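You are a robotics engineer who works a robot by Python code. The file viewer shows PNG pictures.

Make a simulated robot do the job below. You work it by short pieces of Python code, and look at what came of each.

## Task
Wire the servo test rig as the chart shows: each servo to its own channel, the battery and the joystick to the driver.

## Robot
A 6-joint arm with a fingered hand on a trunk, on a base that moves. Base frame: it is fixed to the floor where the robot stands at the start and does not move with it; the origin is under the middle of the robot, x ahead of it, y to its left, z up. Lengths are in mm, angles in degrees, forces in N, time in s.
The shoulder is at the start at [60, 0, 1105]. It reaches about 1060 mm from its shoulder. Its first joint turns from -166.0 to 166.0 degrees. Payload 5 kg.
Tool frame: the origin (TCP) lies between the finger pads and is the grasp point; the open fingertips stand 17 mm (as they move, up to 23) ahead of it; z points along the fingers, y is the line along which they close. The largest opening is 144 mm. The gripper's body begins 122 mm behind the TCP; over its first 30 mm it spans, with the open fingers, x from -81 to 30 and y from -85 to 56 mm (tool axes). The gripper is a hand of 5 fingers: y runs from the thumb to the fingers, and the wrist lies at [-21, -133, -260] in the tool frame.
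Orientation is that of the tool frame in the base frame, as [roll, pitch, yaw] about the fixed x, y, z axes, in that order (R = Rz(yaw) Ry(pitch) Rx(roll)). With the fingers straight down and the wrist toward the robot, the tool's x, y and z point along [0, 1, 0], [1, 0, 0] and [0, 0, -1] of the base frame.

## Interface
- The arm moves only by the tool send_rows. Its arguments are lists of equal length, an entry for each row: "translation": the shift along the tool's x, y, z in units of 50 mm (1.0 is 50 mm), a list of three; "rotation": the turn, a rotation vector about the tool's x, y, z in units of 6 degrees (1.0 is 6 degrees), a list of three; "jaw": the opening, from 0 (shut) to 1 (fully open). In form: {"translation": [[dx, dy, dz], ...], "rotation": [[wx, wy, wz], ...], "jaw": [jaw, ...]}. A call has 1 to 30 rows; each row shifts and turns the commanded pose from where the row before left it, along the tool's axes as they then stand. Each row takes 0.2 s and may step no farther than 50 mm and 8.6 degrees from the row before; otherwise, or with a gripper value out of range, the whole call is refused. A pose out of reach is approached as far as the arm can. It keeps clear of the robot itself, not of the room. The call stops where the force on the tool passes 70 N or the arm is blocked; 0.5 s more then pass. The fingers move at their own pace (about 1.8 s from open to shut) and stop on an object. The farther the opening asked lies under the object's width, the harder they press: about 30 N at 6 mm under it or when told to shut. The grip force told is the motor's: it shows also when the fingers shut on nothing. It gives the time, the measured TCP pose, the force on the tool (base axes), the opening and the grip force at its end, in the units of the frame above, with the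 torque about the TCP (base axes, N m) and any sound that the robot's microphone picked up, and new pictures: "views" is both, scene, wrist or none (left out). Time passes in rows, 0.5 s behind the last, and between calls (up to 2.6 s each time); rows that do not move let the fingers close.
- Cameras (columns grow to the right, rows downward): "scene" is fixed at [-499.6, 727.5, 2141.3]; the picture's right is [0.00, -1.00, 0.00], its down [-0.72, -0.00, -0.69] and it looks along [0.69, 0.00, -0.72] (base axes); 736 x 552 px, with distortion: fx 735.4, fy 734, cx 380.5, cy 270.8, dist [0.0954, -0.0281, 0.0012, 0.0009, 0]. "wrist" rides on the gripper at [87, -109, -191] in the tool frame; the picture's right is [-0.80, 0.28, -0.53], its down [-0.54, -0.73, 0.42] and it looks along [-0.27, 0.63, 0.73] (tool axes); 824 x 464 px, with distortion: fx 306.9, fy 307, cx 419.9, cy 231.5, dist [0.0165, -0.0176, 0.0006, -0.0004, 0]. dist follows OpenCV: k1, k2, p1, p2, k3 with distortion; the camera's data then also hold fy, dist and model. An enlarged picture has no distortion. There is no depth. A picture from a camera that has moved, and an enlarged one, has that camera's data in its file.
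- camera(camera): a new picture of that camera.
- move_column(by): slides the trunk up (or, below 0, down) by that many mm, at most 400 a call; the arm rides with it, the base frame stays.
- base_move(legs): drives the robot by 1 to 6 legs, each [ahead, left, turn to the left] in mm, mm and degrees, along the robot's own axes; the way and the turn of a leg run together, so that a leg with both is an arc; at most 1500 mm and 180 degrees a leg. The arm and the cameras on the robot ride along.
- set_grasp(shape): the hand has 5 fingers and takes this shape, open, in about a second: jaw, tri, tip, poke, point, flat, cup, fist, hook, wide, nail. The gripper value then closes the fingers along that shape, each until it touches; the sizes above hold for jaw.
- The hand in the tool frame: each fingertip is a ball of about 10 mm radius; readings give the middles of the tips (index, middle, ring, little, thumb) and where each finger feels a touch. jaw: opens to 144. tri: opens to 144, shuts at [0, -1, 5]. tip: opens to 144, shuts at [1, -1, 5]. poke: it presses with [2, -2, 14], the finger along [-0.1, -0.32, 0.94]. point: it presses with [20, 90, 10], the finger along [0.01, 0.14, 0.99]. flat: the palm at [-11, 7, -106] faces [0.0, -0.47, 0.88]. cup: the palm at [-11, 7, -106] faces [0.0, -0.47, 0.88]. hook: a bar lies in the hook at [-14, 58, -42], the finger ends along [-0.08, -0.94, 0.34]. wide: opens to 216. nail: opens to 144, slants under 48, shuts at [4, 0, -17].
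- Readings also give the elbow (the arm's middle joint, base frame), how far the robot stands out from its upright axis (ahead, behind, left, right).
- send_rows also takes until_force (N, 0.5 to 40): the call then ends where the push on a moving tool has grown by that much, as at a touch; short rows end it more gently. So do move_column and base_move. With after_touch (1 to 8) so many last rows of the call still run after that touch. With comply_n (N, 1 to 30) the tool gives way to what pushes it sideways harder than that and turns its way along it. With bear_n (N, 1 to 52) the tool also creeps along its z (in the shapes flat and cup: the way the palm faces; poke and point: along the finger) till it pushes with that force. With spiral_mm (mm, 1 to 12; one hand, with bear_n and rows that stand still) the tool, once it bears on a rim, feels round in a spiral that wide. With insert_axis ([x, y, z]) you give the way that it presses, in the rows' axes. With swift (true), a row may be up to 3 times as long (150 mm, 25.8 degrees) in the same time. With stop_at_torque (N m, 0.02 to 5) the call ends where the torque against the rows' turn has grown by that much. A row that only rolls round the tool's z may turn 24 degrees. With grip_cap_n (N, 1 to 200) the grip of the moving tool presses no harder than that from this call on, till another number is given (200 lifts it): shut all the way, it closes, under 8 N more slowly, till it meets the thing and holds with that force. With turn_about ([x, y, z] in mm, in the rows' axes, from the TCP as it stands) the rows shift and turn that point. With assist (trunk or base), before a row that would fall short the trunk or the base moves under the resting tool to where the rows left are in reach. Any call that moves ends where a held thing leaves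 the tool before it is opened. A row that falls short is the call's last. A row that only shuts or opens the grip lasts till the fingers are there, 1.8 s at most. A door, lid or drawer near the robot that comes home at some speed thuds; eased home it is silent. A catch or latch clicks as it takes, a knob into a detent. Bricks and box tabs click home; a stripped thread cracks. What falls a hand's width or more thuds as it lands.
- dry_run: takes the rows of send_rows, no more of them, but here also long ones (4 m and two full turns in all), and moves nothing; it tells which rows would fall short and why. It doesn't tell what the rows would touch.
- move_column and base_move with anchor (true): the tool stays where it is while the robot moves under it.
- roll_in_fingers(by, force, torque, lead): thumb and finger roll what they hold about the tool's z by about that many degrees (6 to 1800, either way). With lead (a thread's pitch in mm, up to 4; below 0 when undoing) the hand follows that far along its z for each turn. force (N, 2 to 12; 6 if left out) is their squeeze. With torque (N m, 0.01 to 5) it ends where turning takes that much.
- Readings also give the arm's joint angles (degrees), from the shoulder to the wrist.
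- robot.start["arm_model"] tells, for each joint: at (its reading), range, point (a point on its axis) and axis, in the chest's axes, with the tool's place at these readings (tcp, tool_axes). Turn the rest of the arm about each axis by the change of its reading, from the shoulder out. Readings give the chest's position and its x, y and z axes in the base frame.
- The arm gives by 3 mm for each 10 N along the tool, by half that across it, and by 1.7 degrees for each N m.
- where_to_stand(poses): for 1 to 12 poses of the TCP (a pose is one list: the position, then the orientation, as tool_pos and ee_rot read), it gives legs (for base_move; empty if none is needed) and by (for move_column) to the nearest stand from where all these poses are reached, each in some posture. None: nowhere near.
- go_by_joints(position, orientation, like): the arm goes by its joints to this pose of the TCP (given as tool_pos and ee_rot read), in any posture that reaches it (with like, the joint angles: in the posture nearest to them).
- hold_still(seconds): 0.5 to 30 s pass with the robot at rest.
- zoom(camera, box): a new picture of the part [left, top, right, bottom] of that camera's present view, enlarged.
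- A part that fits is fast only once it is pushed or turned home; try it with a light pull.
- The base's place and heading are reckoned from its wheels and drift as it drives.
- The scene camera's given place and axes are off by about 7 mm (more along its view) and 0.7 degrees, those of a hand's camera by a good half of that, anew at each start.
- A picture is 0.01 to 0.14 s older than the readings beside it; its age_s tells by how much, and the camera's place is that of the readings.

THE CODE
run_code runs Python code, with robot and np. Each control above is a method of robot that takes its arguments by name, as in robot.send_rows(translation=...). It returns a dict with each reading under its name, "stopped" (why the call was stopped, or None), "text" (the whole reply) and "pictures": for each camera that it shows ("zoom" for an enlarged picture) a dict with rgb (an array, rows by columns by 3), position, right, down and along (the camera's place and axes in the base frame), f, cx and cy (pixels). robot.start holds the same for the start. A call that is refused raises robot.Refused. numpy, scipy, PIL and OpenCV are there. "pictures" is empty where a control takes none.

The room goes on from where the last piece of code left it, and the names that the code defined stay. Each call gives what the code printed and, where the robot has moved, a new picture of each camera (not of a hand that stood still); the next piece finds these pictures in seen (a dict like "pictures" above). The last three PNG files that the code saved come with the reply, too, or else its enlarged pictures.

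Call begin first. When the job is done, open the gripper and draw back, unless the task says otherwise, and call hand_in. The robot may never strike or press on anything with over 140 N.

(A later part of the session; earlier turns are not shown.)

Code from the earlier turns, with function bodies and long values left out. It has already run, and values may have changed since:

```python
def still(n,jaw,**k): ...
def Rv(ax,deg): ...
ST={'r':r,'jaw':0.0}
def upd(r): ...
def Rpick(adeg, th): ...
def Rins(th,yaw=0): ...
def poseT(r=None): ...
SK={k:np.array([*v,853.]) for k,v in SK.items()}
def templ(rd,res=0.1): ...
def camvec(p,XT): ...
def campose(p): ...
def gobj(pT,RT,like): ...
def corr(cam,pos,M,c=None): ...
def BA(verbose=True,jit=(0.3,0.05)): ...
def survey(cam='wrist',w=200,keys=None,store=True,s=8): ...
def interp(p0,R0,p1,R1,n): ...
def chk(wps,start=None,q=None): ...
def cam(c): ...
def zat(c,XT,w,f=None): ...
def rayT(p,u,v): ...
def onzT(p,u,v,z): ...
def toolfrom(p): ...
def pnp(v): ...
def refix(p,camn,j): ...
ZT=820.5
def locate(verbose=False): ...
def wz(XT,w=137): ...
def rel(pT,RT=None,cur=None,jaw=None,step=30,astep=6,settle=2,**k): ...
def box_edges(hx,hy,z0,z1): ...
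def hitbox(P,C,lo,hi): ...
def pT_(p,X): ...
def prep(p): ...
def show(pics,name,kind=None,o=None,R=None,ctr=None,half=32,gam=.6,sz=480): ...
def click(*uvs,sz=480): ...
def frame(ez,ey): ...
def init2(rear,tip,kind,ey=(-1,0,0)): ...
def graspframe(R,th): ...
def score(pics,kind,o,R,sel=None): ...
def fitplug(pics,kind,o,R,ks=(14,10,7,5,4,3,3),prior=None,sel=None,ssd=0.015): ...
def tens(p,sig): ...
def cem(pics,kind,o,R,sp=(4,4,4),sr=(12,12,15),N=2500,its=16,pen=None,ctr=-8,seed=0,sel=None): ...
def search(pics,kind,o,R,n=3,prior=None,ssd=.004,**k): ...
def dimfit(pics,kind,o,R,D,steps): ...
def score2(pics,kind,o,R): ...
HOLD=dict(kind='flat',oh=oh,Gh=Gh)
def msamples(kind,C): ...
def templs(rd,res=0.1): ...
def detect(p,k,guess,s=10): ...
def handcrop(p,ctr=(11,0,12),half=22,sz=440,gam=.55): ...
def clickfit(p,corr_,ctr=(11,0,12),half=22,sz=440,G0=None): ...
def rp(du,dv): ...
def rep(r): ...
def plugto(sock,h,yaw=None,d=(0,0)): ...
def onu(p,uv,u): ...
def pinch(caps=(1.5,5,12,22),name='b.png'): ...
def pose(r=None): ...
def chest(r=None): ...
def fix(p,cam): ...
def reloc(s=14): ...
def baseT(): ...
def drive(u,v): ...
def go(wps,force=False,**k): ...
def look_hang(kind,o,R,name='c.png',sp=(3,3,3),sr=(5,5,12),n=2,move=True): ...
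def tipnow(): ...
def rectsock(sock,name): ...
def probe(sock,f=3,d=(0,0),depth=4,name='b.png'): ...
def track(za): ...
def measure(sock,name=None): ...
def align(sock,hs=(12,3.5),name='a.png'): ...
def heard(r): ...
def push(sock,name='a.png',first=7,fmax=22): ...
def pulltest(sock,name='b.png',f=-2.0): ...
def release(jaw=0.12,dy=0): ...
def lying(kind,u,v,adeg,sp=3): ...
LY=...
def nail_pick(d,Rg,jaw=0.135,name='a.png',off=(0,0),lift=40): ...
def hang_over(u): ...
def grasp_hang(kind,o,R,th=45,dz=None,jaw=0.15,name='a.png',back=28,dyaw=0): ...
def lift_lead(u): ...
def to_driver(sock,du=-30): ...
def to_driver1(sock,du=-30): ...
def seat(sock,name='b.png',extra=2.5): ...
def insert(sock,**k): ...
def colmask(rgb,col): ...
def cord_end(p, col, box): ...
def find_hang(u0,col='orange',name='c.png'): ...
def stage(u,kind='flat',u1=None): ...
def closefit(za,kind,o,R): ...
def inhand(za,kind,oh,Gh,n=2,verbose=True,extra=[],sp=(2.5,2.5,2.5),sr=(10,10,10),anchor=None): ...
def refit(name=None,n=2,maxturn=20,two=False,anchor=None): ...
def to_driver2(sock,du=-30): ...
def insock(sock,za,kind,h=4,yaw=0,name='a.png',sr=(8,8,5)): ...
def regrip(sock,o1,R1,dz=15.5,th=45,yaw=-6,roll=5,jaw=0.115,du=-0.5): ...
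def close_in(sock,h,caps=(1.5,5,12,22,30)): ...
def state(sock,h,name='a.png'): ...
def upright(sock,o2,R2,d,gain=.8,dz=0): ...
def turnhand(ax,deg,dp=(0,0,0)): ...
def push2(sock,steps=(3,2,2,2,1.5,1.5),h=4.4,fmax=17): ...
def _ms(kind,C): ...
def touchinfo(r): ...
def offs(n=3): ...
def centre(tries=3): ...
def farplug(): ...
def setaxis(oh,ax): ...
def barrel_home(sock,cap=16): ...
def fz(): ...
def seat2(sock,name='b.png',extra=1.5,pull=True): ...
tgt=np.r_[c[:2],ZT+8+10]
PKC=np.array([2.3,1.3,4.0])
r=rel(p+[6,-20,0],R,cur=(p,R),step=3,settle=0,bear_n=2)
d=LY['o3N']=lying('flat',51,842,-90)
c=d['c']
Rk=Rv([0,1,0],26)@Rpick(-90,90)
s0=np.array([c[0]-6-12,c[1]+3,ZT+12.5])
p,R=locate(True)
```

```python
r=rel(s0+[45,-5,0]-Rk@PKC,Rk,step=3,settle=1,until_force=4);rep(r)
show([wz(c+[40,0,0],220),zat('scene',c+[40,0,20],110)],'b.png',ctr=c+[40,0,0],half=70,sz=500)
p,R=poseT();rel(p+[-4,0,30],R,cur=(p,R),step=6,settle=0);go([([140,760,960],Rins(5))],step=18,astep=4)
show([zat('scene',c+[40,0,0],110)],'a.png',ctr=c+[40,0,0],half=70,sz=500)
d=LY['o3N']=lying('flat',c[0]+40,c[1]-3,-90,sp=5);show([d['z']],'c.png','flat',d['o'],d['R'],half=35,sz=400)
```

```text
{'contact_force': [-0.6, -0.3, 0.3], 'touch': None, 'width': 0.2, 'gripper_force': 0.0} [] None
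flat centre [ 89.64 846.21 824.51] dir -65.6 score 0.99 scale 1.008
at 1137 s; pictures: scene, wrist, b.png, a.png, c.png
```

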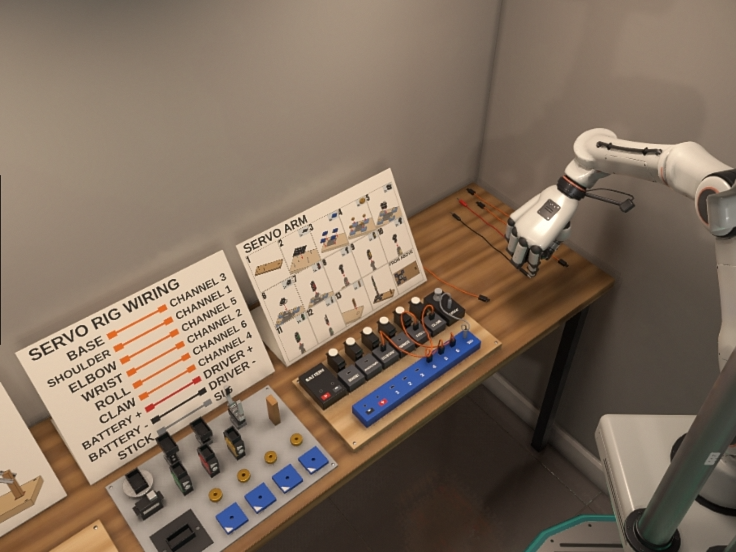

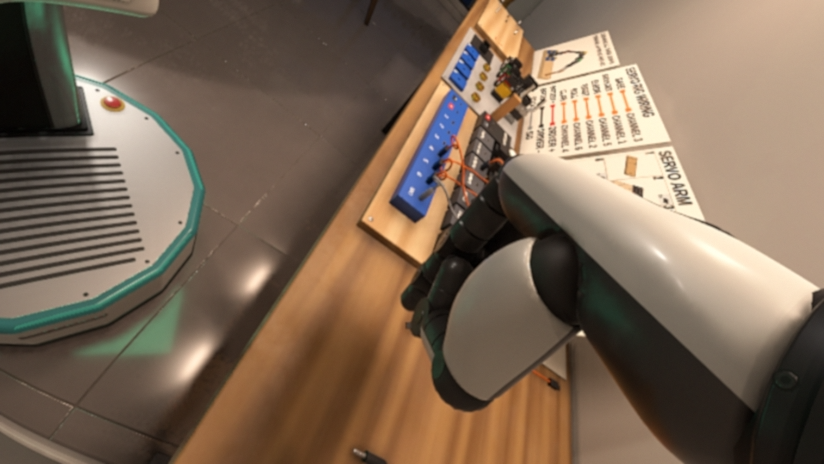

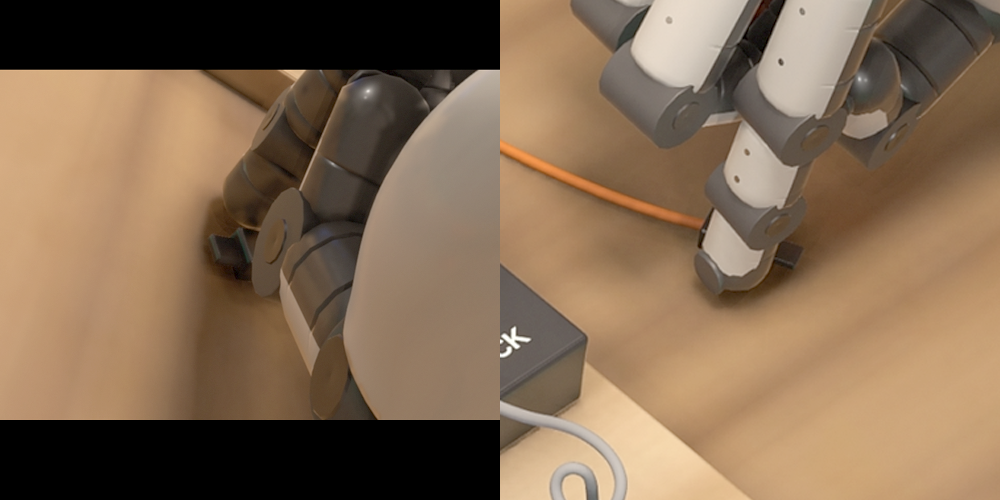

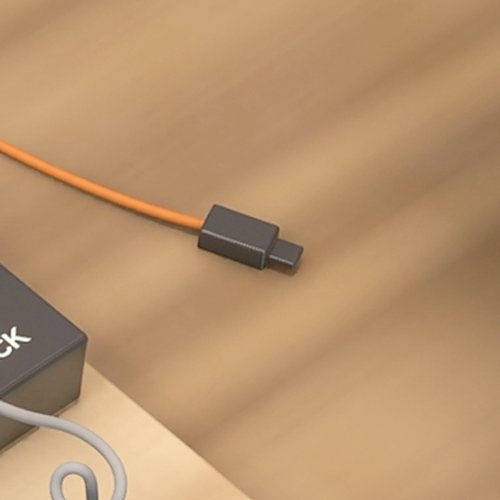

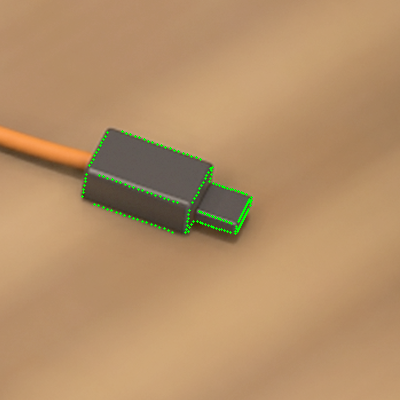

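```python
upd(robot.set_grasp(shape='nail'));upd(still(2,0.135));ST['jaw']=0.135
nail_pick(d,Rpick(-73,90),jaw=0.13)
o,R,s=stage(105,'flat',115)
```

```text
locate 6 [ 86.71 849.55 870.72] reading [ 86.11 850.92 870.  ]
locate 5 [ 89.41 847.99 826.17] reading [ 89.62 850.01 826.2 ]
STOP stopped in row 10: the force on the tool changed by as much as was asked; the commanded pose now lies on the row's line, as far along as the tool got
{'contact_force': [-0.7, -1.0, 1.7], 'touch': [[8.1, 14.6, -6.0], None, None, None, None], 'width': 18.4, 'gripper_force': 0.1} [] stopped in row 10: the force on the tool changed by as much as was asked; the commanded pose now lies on the row's line, as far along as the tool got
locate 5 [ 88.61 847.19 814.91] reading [ 88.15 850.43 814.5 ]
{'contact_force': [-0.3, -0.3, 2.1], 'touch': [[3.8, 5.3, -9.2], None, None, None, [3.7, -6.9, -13.6]], 'width': 8.4, 'gripper_force': 5.0} [] None
{'contact_force': [-0.6, 0.4, -0.2], 'touch': [[3.4, 5.4, -12.5], None, None, None, [3.9, -7.1, -14.3]], 'width': 7.8, 'gripper_force': 5.5} [] None
{'contact_force': [0.5, -0.5, 0.7], 'touch': [[1.8, 4.9, -10.5], None, None, None, [2.9, -7.3, -11.8]], 'width': 6.2, 'gripper_force': 8.1} [] None
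{'contact_force': [-0.6, -0.6, 0.5], 'touch': [[1.0, 6.4, -9.6], None, None, None, [1.7, -7.1, -12.3]], 'width': 6.2, 'gripper_force': 8.2} [] None
hang [119.2  645.34 779.05] score 0.98 each [1.0, 0.96] axis [ 0.09 -0.58 -0.81] yaw 6.7
at 1173 s; pictures: scene, wrist, a.png, c.png
```

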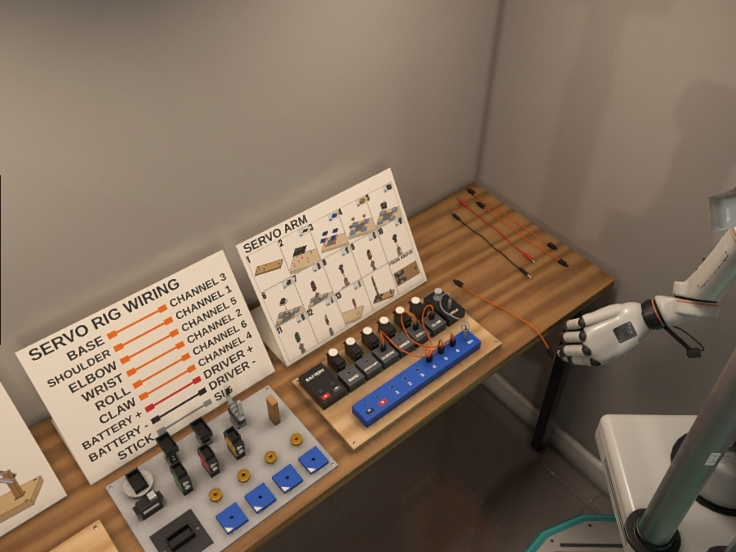

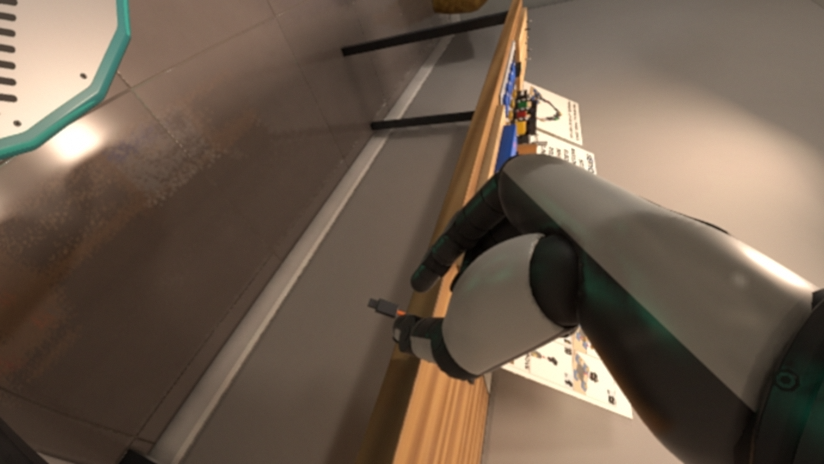

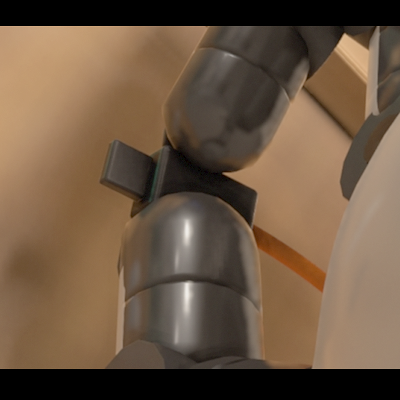

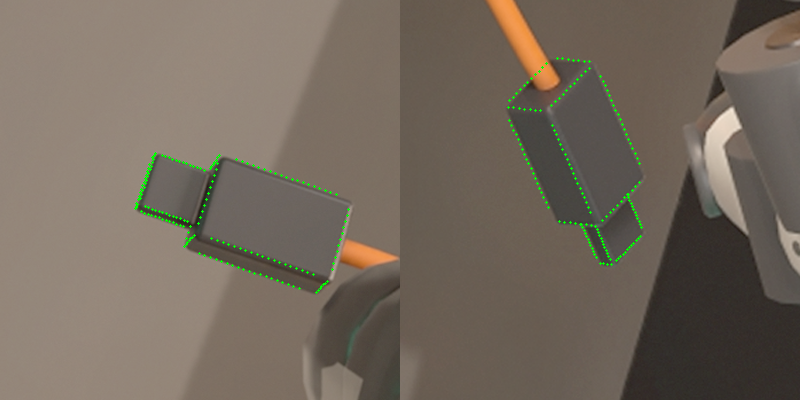

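```python
grasp_hang('flat',o,R,th=42,dz=15.5);pinch();HOLD['yaw']=0
```

```text
pinch point in plug frame [  1.27  -1.99 -14.33] score 0.98 scale 0.999
1.5 8.0 1.3 [[1.0, 4.2, 5.9], None, None, None, [0.8, -7.6, 4.0]]
5 8.4 5.0 [[1.3, 3.4, 5.4], None, None, None, [0.9, -8.2, 3.8]]
12 6.2 11.8 [[2.3, 4.3, 6.1], None, None, None, [1.4, -7.6, 3.4]]
22 5.2 22.4 [[1.5, 4.5, 5.2], None, None, None, [1.3, -7.7, 3.8]]
score 0.98 scale 1.000 shoulder [10.68 -5.36 17.1 ] axis [ 0.6  -0.28  0.75] theta 39.0 ey [0.28 0.95 0.13] pinch in plug [  0.57   0.06 -16.4 ]
at 1183 s; pictures: scene, wrist, a.png, b.png
```

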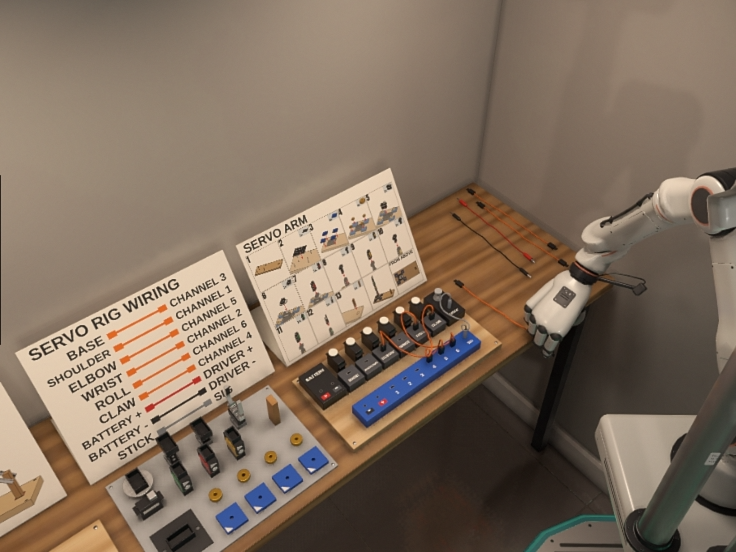

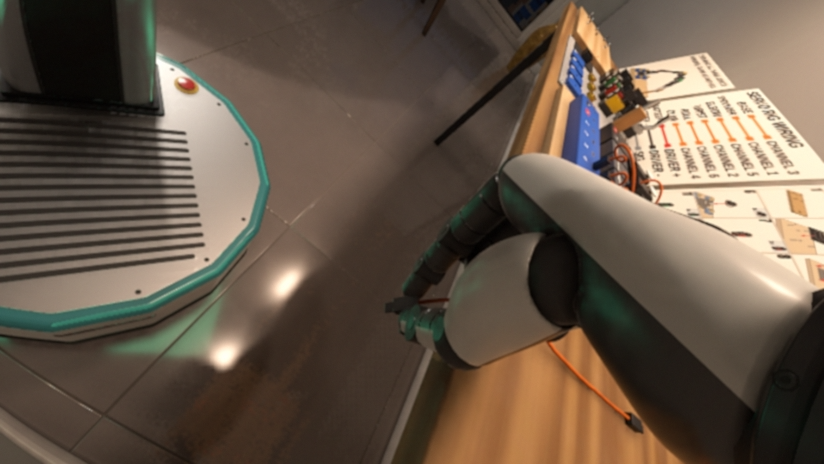

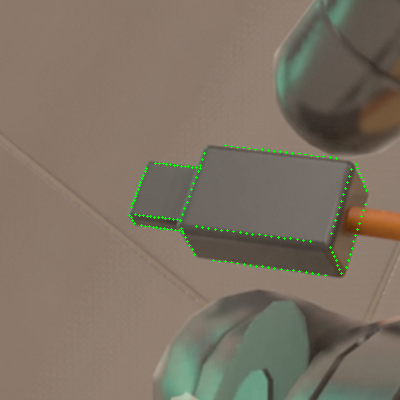

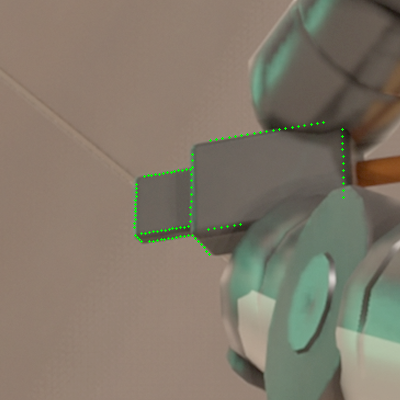

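```python
pinch(caps=(30,));touchinfo(ST['r'])
```

```text
30 4.3 29.8 [[0.9, 3.9, 5.1], None, None, None, [0.7, -7.2, 4.1]]
score 0.96 scale 0.999 shoulder [11.61 -2.3  16.89] axis [ 0.67 -0.1   0.74] theta 42.0 ey [0.02 0.99 0.12] pinch in plug [  0.3   -0.21 -16.41]
w 4.3 F 29.8 idx [ 1.7 11.2  6.2] th [  0.1 -14.9   4.5] contact-tip (plug axes) [-0.35 -7.39 -0.61] [ 1.23  7.61 -0.68]
at 1184 s; pictures: scene, wrist, b.png
```

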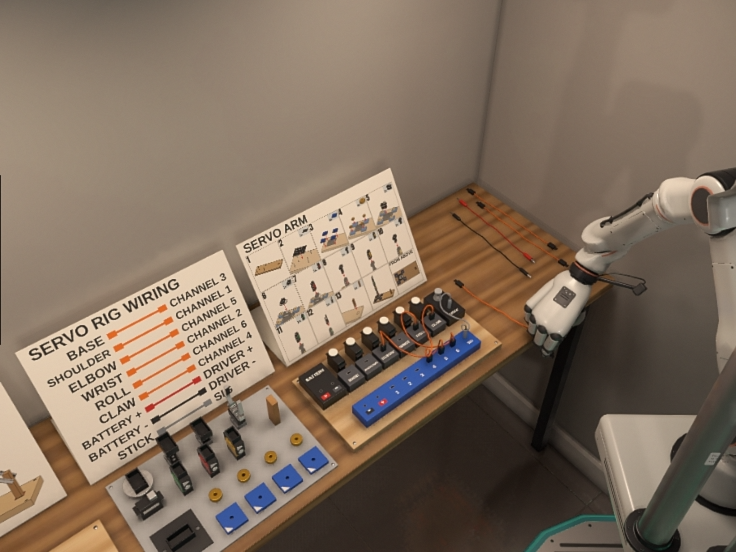

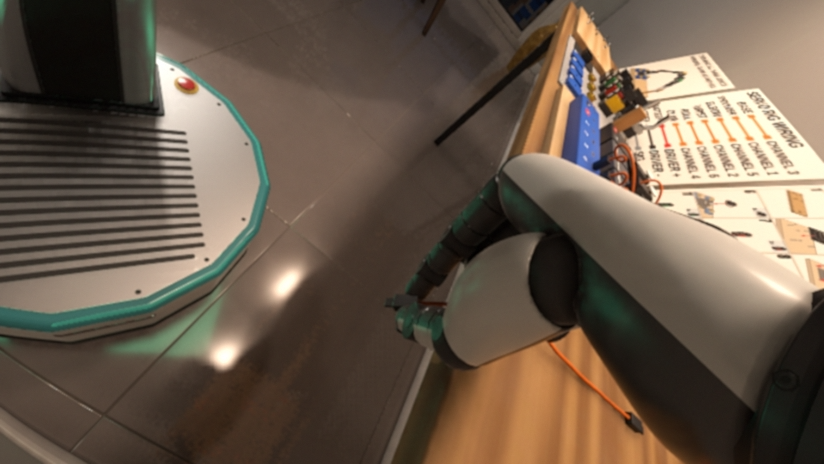

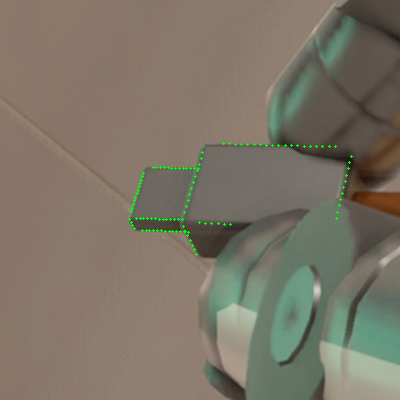

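```python
go([([118,648,830],Rins(20))],step=10,astep=3,settle=0)
go([([115,690,930],Rins(25)),([110,770,1040],Rins(25)),([105,830,1130],Rins(25)),([85,780,1165],Rins(25))],step=14,astep=3,settle=0);touchinfo(ST['r'])
drive(-150,50);reloc();refit('b.png',anchor=.7);touchinfo(ST['r'])
```

```text
w 4.4 F 29.8 idx [ 1.7 11.2  6.2] th [  1.2 -14.1   3.9] contact-tip (plug axes) [ 1.26 -6.95 -0.17] [ 0.65  6.7  -1.05]
base [-152.22   51.43] None
10 offset [-1.33 -0.73] sd [0.26 0.18]
reloc [1.24 1.01 0.03] inliers 10 of 10
score 0.96 scale 0.997 shoulder [11.53 -2.28 17.08] axis [ 0.67 -0.1   0.73] theta 42.5 ey [0.02 0.99 0.12] pinch in plug [  1.02  -0.18 -15.9 ]
  turned 0.6 since last sockets 9
w 4.4 F 30.2 idx [ 1.7 11.2  6.2] th [  1.2 -14.1   3.9] contact-tip (plug axes) [ 1.16 -6.74  0.75] [0.14 6.54 0.06]
at 1198 s; pictures: scene, wrist, b.png
```

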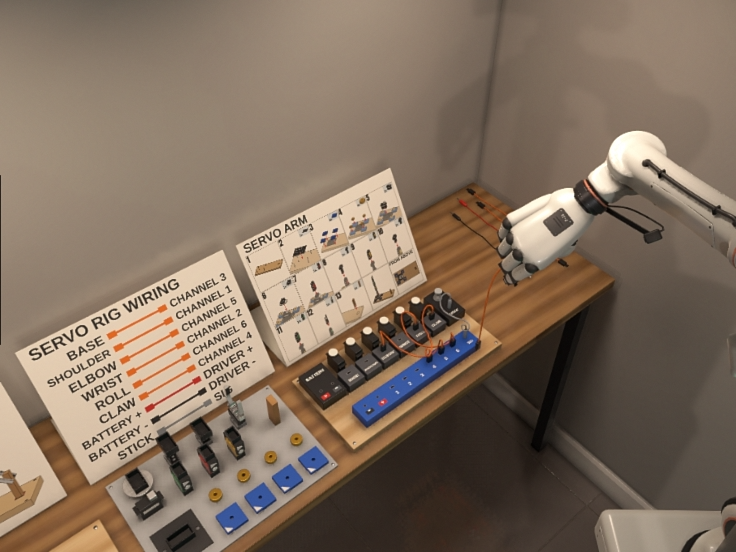

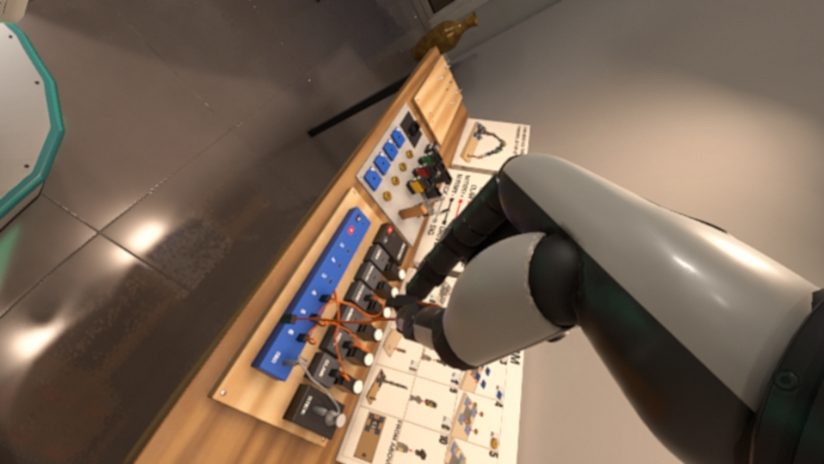

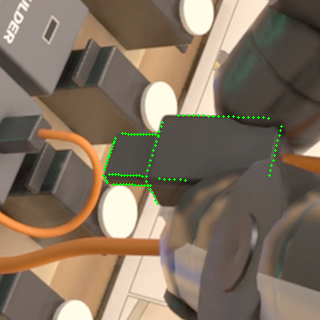

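```python
to_driver1('3');to_driver2('3')
c=SK['3']+[0,0,15];show([zat('scene',c,110),wz(c,260)],'a.png',ctr=c,half=70,sz=550);touchinfo(ST['r'])
```

```text
score 0.97 scale 0.995 shoulder [12.35 -3.14 15.66] axis [ 0.68 -0.11  0.73] theta 43.0 ey [0.03 0.99 0.11] pinch in plug [ -0.52   1.   -15.89]
  turned 0.8 since last sockets 4
score 0.96 scale 1.002 shoulder [11.4  -3.67 15.8 ] axis [ 0.66 -0.11  0.74] theta 41.6 ey [0.14 0.99 0.02] pinch in plug [ -1.05   1.4  -15.82]
  turned 8.2 since last sockets 8
w 4.0 F 29.8 idx [ 1.7 11.2  6.2] th [ -1.3 -15.6   3.9] contact-tip (plug axes) [-0.47 -5.64 -0.37] [-0.38  8.4  -0.49]
at 1218 s; pictures: scene, wrist, b.png, c.png, a.png
```

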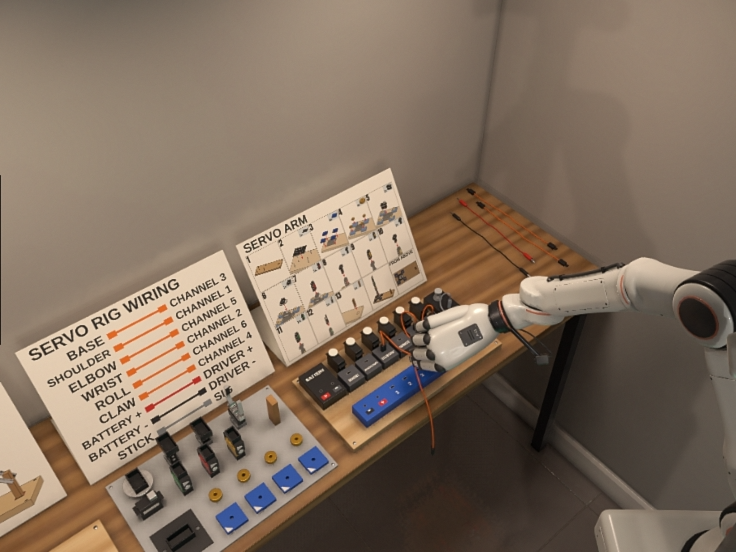

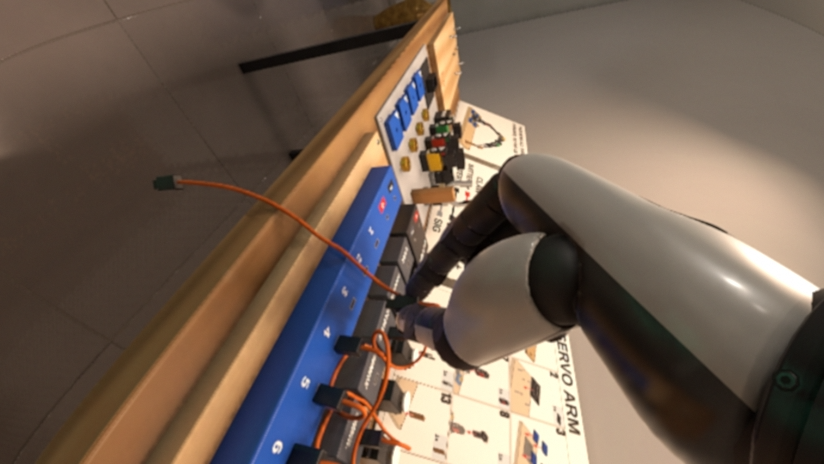

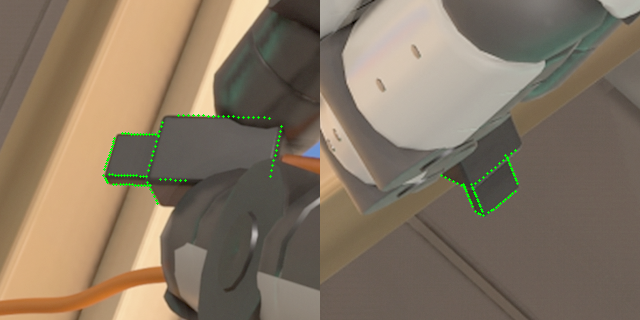

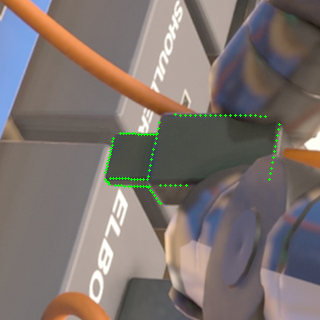

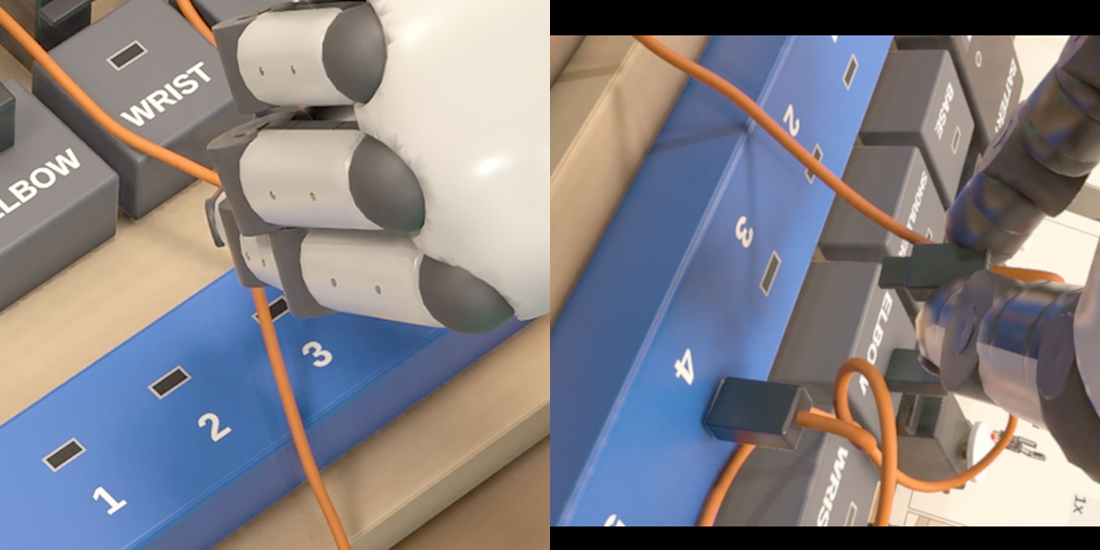

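```python
def sethold(oh,ax,ey):
    ax=np.array(ax,float);ax/=np.linalg.norm(ax);HOLD.update(oh=np.array(oh,float),Gh=frame(ax,ey))
sethold([11.9,-2.75,16.35],[.675,-.11,.73],[.03,.99,.11])
align('3',name='b.png');rep(ST['r'])
```

```text
track score 0.94 shift [-0.69 -0.48 -0.01] turn 1.8
  n 7 tip-socket [ 1.38  1.68 13.12] axis [ 0.02  0.02 -1.  ] twist 1.1
  track score 0.95 shift [-0.17 -0.05 -0.04] turn 0.8
  n 7 tip-socket [-1.02  0.47  3.58] axis [ 0.01  0.   -1.  ] twist 1.1
{'contact_force': [0.2, 0.8, 0.3], 'touch': [[1.4, 5.4, 6.4], None, None, None, [-0.2, -6.3, 4.0]], 'width': 4.0, 'gripper_force': 29.6} [] None
at 1221 s; pictures: scene, wrist, b.png
```

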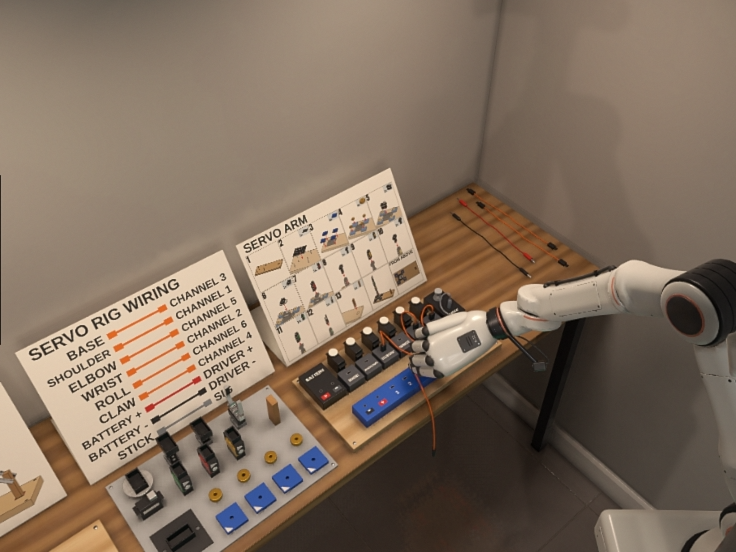

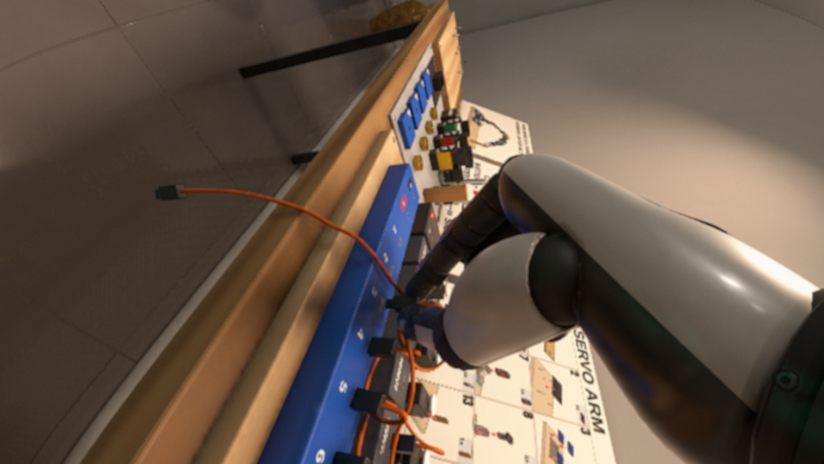

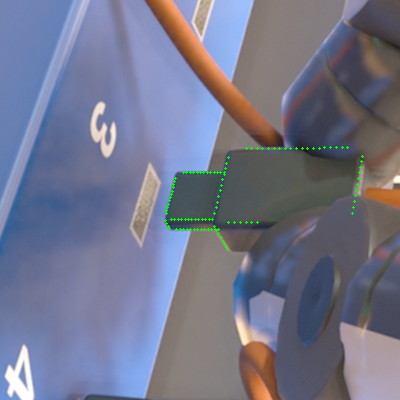

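```python
probe('3',name='b.png');o2,R2,d=state('3',float(tipnow()[2]-SK['3'][2]+8))
```

```text
STOP stopped in row 9: the force on the tool changed by as much as was asked; the commanded pose now lies on the row's line, as far along as the tool got
{'contact_force': [-0.7, 1.8, 0.5], 'touch': [[0.9, 5.0, 6.6], None, None, None, [-1.2, -6.7, 3.7]], 'width': 3.7, 'gripper_force': 29.5} [] stopped in row 9: the force on the tool changed by as much as was asked; the commanded pose now lies on the row's line, as far along as the tool got
tip by hand pose [ 0.05 -0.   -1.63] 7
in socket: shoulder [0.04 1.05 6.47] axis [ 0.08 -0.1  -0.99] score 0.96
   pinch in plug [  3.08   0.02 -15.49] F(u,v,w) [-1.84  0.6   0.5 ] idx [1.7, 11.2, 6.2] th [-1.9, -15.4, 4.4] w 3.7 []
at 1224 s; pictures: scene, wrist, b.png, a.png
```

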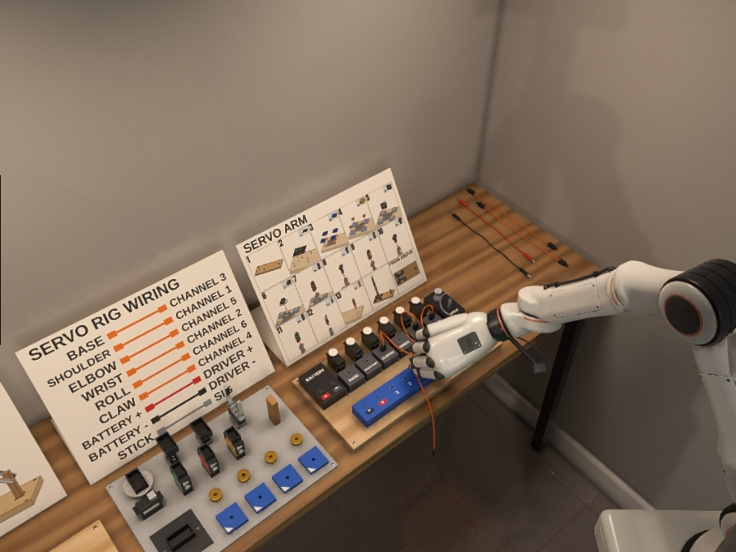

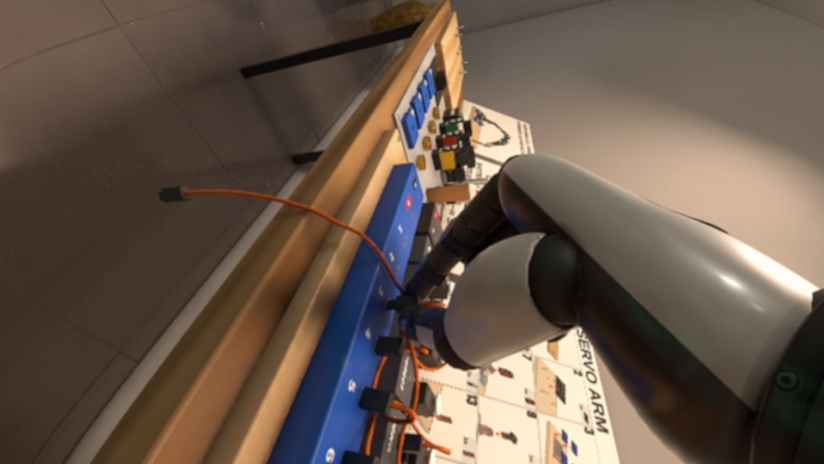

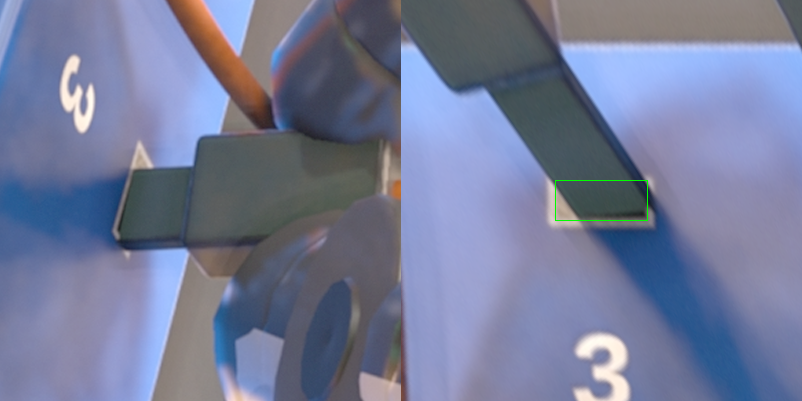

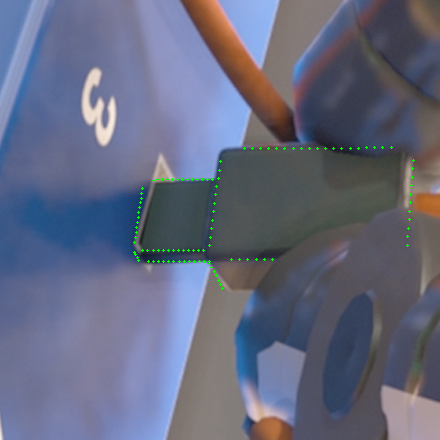

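```python
p,R=ST['cur'];tp=SK['3']+[0,0,-1];Q=Rv([0,1,0],2.5)
rel(tp+Q@(p-tp)+[-1.0,0,0.3],Q@R,step=.6,astep=1,settle=2);rep(ST['r'])
p,R=ST['cur'];r=rel(p+[0,0,-3.5],R,step=.6,settle=2,until_force=3.5);rep(r)
o2,R2,d=state('3',4.4);rectsock('3','b.png')
```

```text
{'contact_force': [-0.8, 0.7, 1.0], 'touch': [[1.6, 4.4, 5.2], None, None, None, [-0.4, -7.4, 4.3]], 'width': 3.7, 'gripper_force': 30.2} [] None
STOP stopped in row 6: the force on the tool changed by as much as was asked; the commanded pose now lies on the row's line, as far along as the tool got
{'contact_force': [-0.2, 0.6, 1.3], 'touch': [[1.3, 5.2, 5.6], None, None, None, [-1.4, -6.6, 3.9]], 'width': 3.7, 'gripper_force': 30.5} [] stopped in row 6: the force on the tool changed by as much as was asked; the commanded pose now lies on the row's line, as far along as the tool got
in socket: shoulder [0.09 1.02 6.47] axis [ 0.08 -0.1  -0.99] score 0.97
   pinch in plug [  3.85  -0.1  -15.23] F(u,v,w) [-0.59  0.23  1.3 ] idx [1.7, 11.2, 6.2] th [-2.4, -14.2, 2.9] w 3.7 []
at 1227 s; pictures: scene, wrist, a.png, b.png
```

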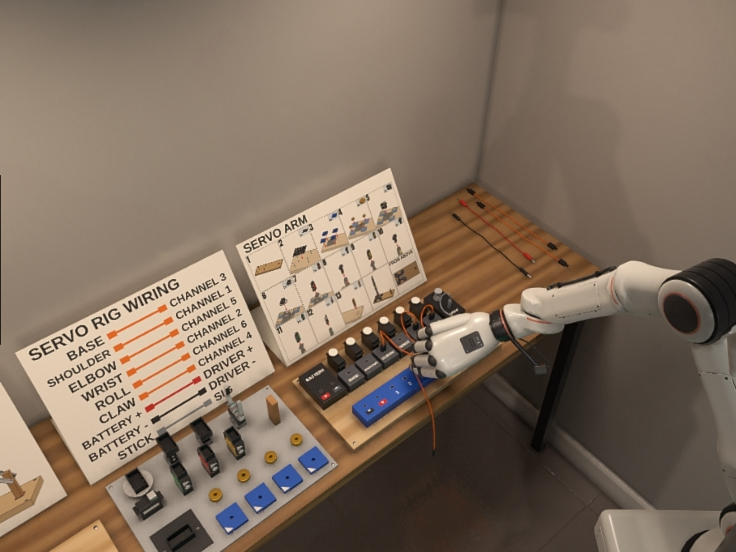

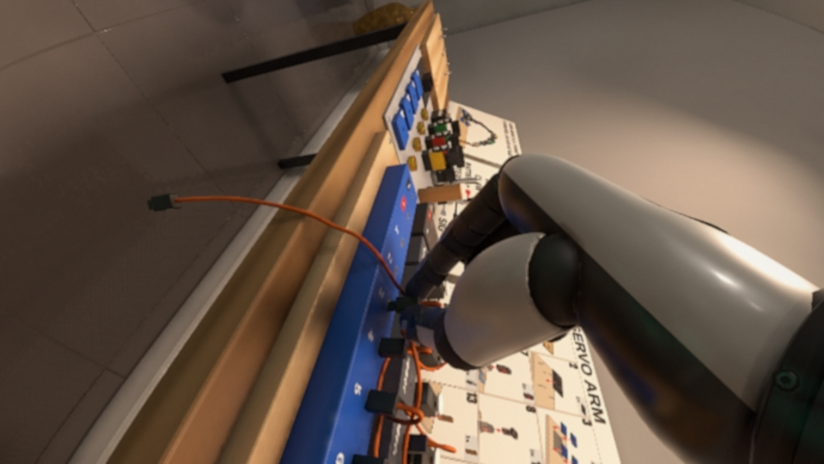

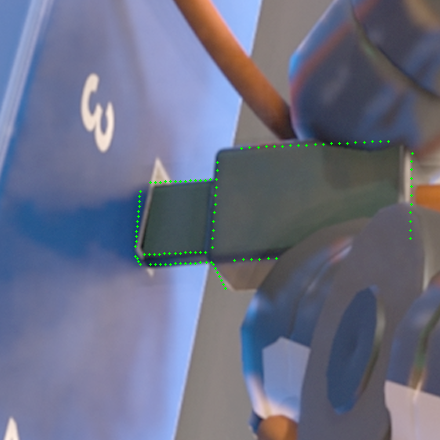

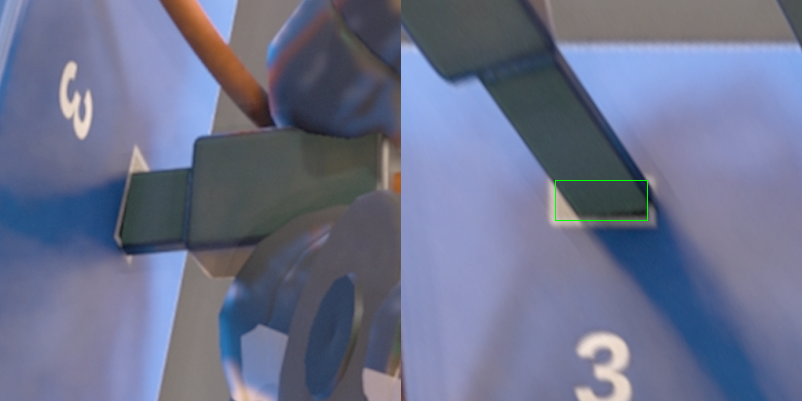

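```python
p,R=ST['cur'];rel(p+[0,0,4.5],R,step=1.5,settle=3);rep(ST['r'])
for i in range(3): measure('3','a.png')
rectsock('3','b.png');print(HOLD)
```

```text
{'contact_force': [-0.2, 0.4, 1.0], 'touch': [[0.9, 5.0, 5.7], None, None, None, [-0.5, -7.1, 4.3]], 'width': 3.7, 'gripper_force': 29.2} [] None
  track score 0.83 shift [-0.83 -0.51 -0.05] turn 1.5
  n 6 tip-socket [ 0.98 -0.09  3.23] axis [-0.02  0.02 -1.  ] twist 1.2
  track score 0.95 shift [-0.35 -0.51  0.11] turn 1.5
  n 6 tip-socket [1.55 0.44 3.21] axis [ 0.    0.02 -1.  ] twist 2.0
  track score 0.95 shift [-0.04  0.   -0.03] turn 0.7
  n 6 tip-socket [1.74 0.32 3.34] axis [ 0.01  0.02 -1.  ] twist 2.5
{'kind': 'flat', 'oh': array([ 9.82, -4.3 , 16.33]), 'Gh': array([[ 0.76,  0.13,  0.64],
       [-0.01,  0.98, -0.19],
       [-0.65,  0.14,  0.74]]), 'yaw': 0}
at 1229 s; pictures: scene, wrist, a.png, b.png
```

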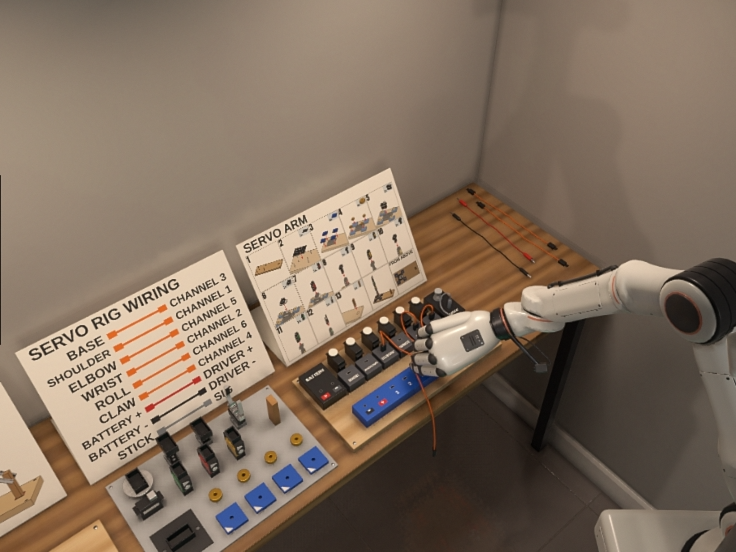

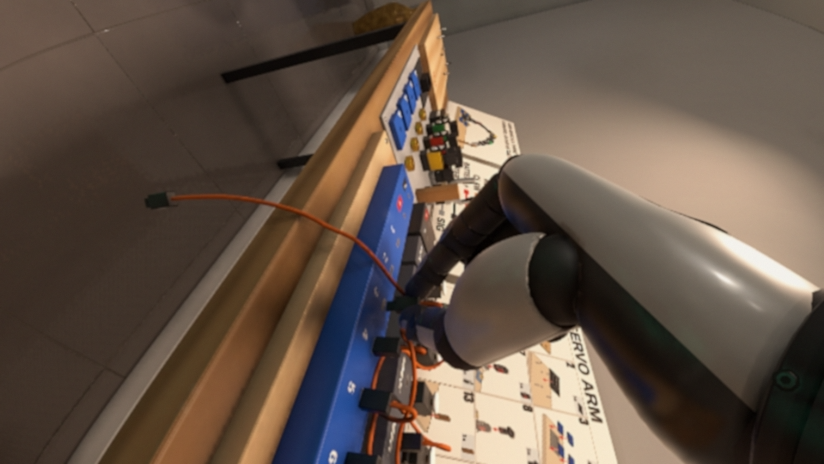

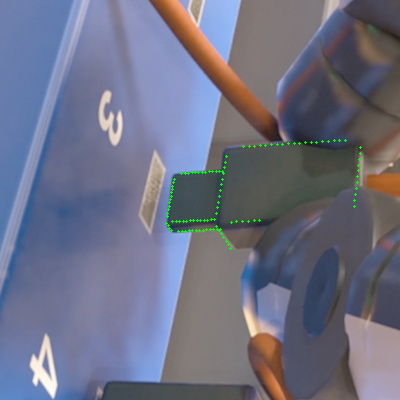

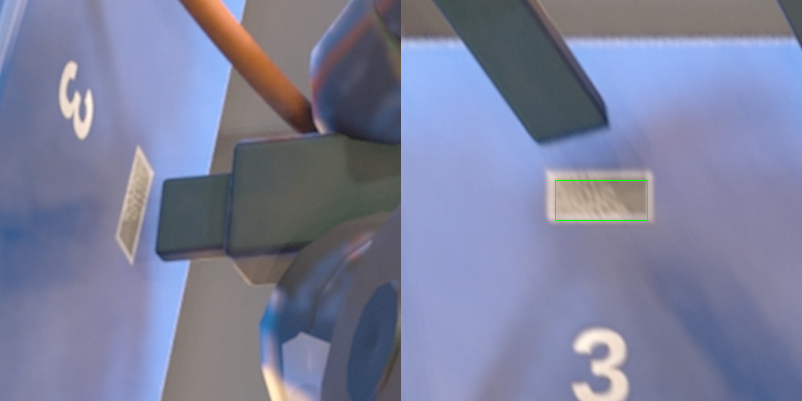

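```python
probe('3',d=(-0.3,-0.2),depth=4.5,name='b.png');o2,R2,d=state('3',4.5)
```

```text
STOP stopped in row 9: the force on the tool changed by as much as was asked; the commanded pose now lies on the row's line, as far along as the tool got
{'contact_force': [-0.1, -0.6, 1.5], 'touch': [[0.5, 5.3, 5.2], None, None, None, [-0.8, -6.9, 4.0]], 'width': 3.7, 'gripper_force': 30.1} [] stopped in row 9: the force on the tool changed by as much as was asked; the commanded pose now lies on the row's line, as far along as the tool got
tip by hand pose [-1.27  0.45 -1.71] 7
in socket: shoulder [-1.51  1.    5.09] axis [ 0.18 -0.28 -0.94] score 0.96
   pinch in plug [  6.96  -1.33 -15.07] F(u,v,w) [ 0.4  -0.46  1.5 ] idx [1.7, 11.2, 6.2] th [-2.8, -13.7, 3.6] w 3.7 []
at 1232 s; pictures: scene, wrist, b.png, a.png
```

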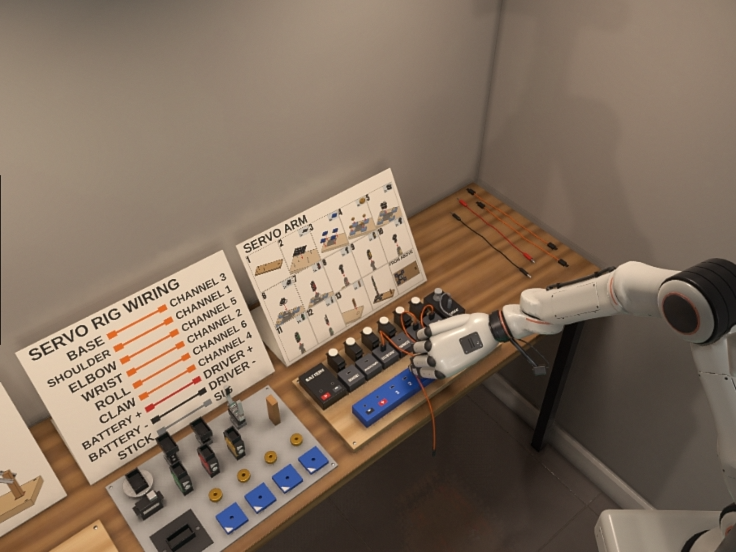

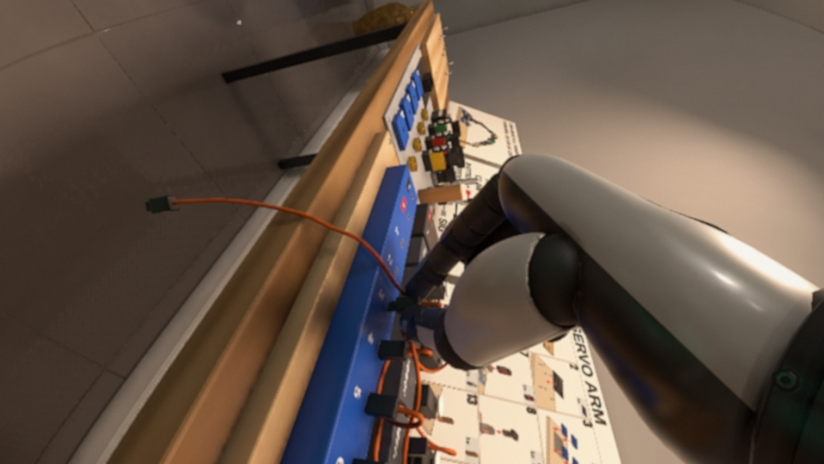

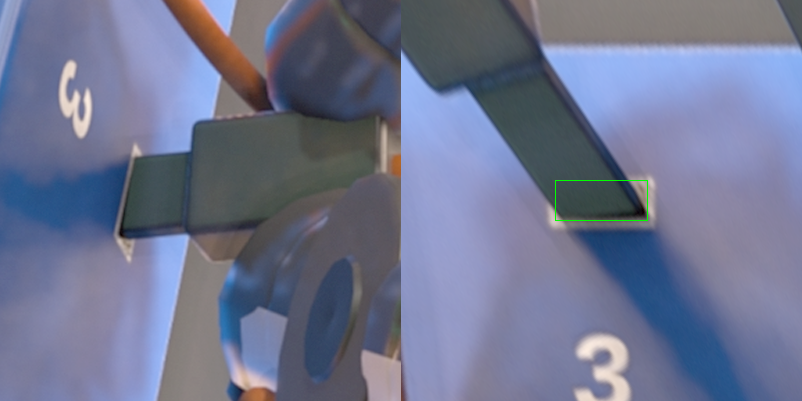

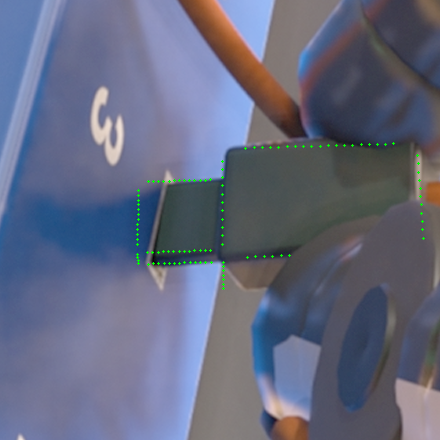

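```python
p,R=ST['cur'];r=rel(p+[2.5,0,-1.0],R,step=.6,settle=2);rep(r)
p,R=ST['cur'];r=rel(p+[0.5,0,-3.0],R,step=.6,settle=2,until_force=6);rep(r)
o2,R2,d=state('3',4.5);rectsock('3','b.png')
```

```text
{'contact_force': [-2.7, 2.9, 4.3], 'touch': [[1.0, 5.0, 5.9], None, None, None, [-1.1, -7.5, 3.7]], 'width': 3.7, 'gripper_force': 29.9} [] None
{'contact_force': [-2.2, 1.2, 7.3], 'touch': [[0.1, 5.1, 6.4], None, None, None, [-0.9, -6.1, 3.7]], 'width': 3.7, 'gripper_force': 30.6} [] None
in socket: shoulder [-0.72  1.23  5.12] axis [ 0.11 -0.26 -0.96] score 0.97
   pinch in plug [  5.39  -1.02 -14.68] F(u,v,w) [-2.17 -0.3   7.13] idx [1.7, 11.2, 6.2] th [-2.8, -13.7, 3.6] w 3.7 []
at 1235 s; pictures: scene, wrist, a.png, b.png
```

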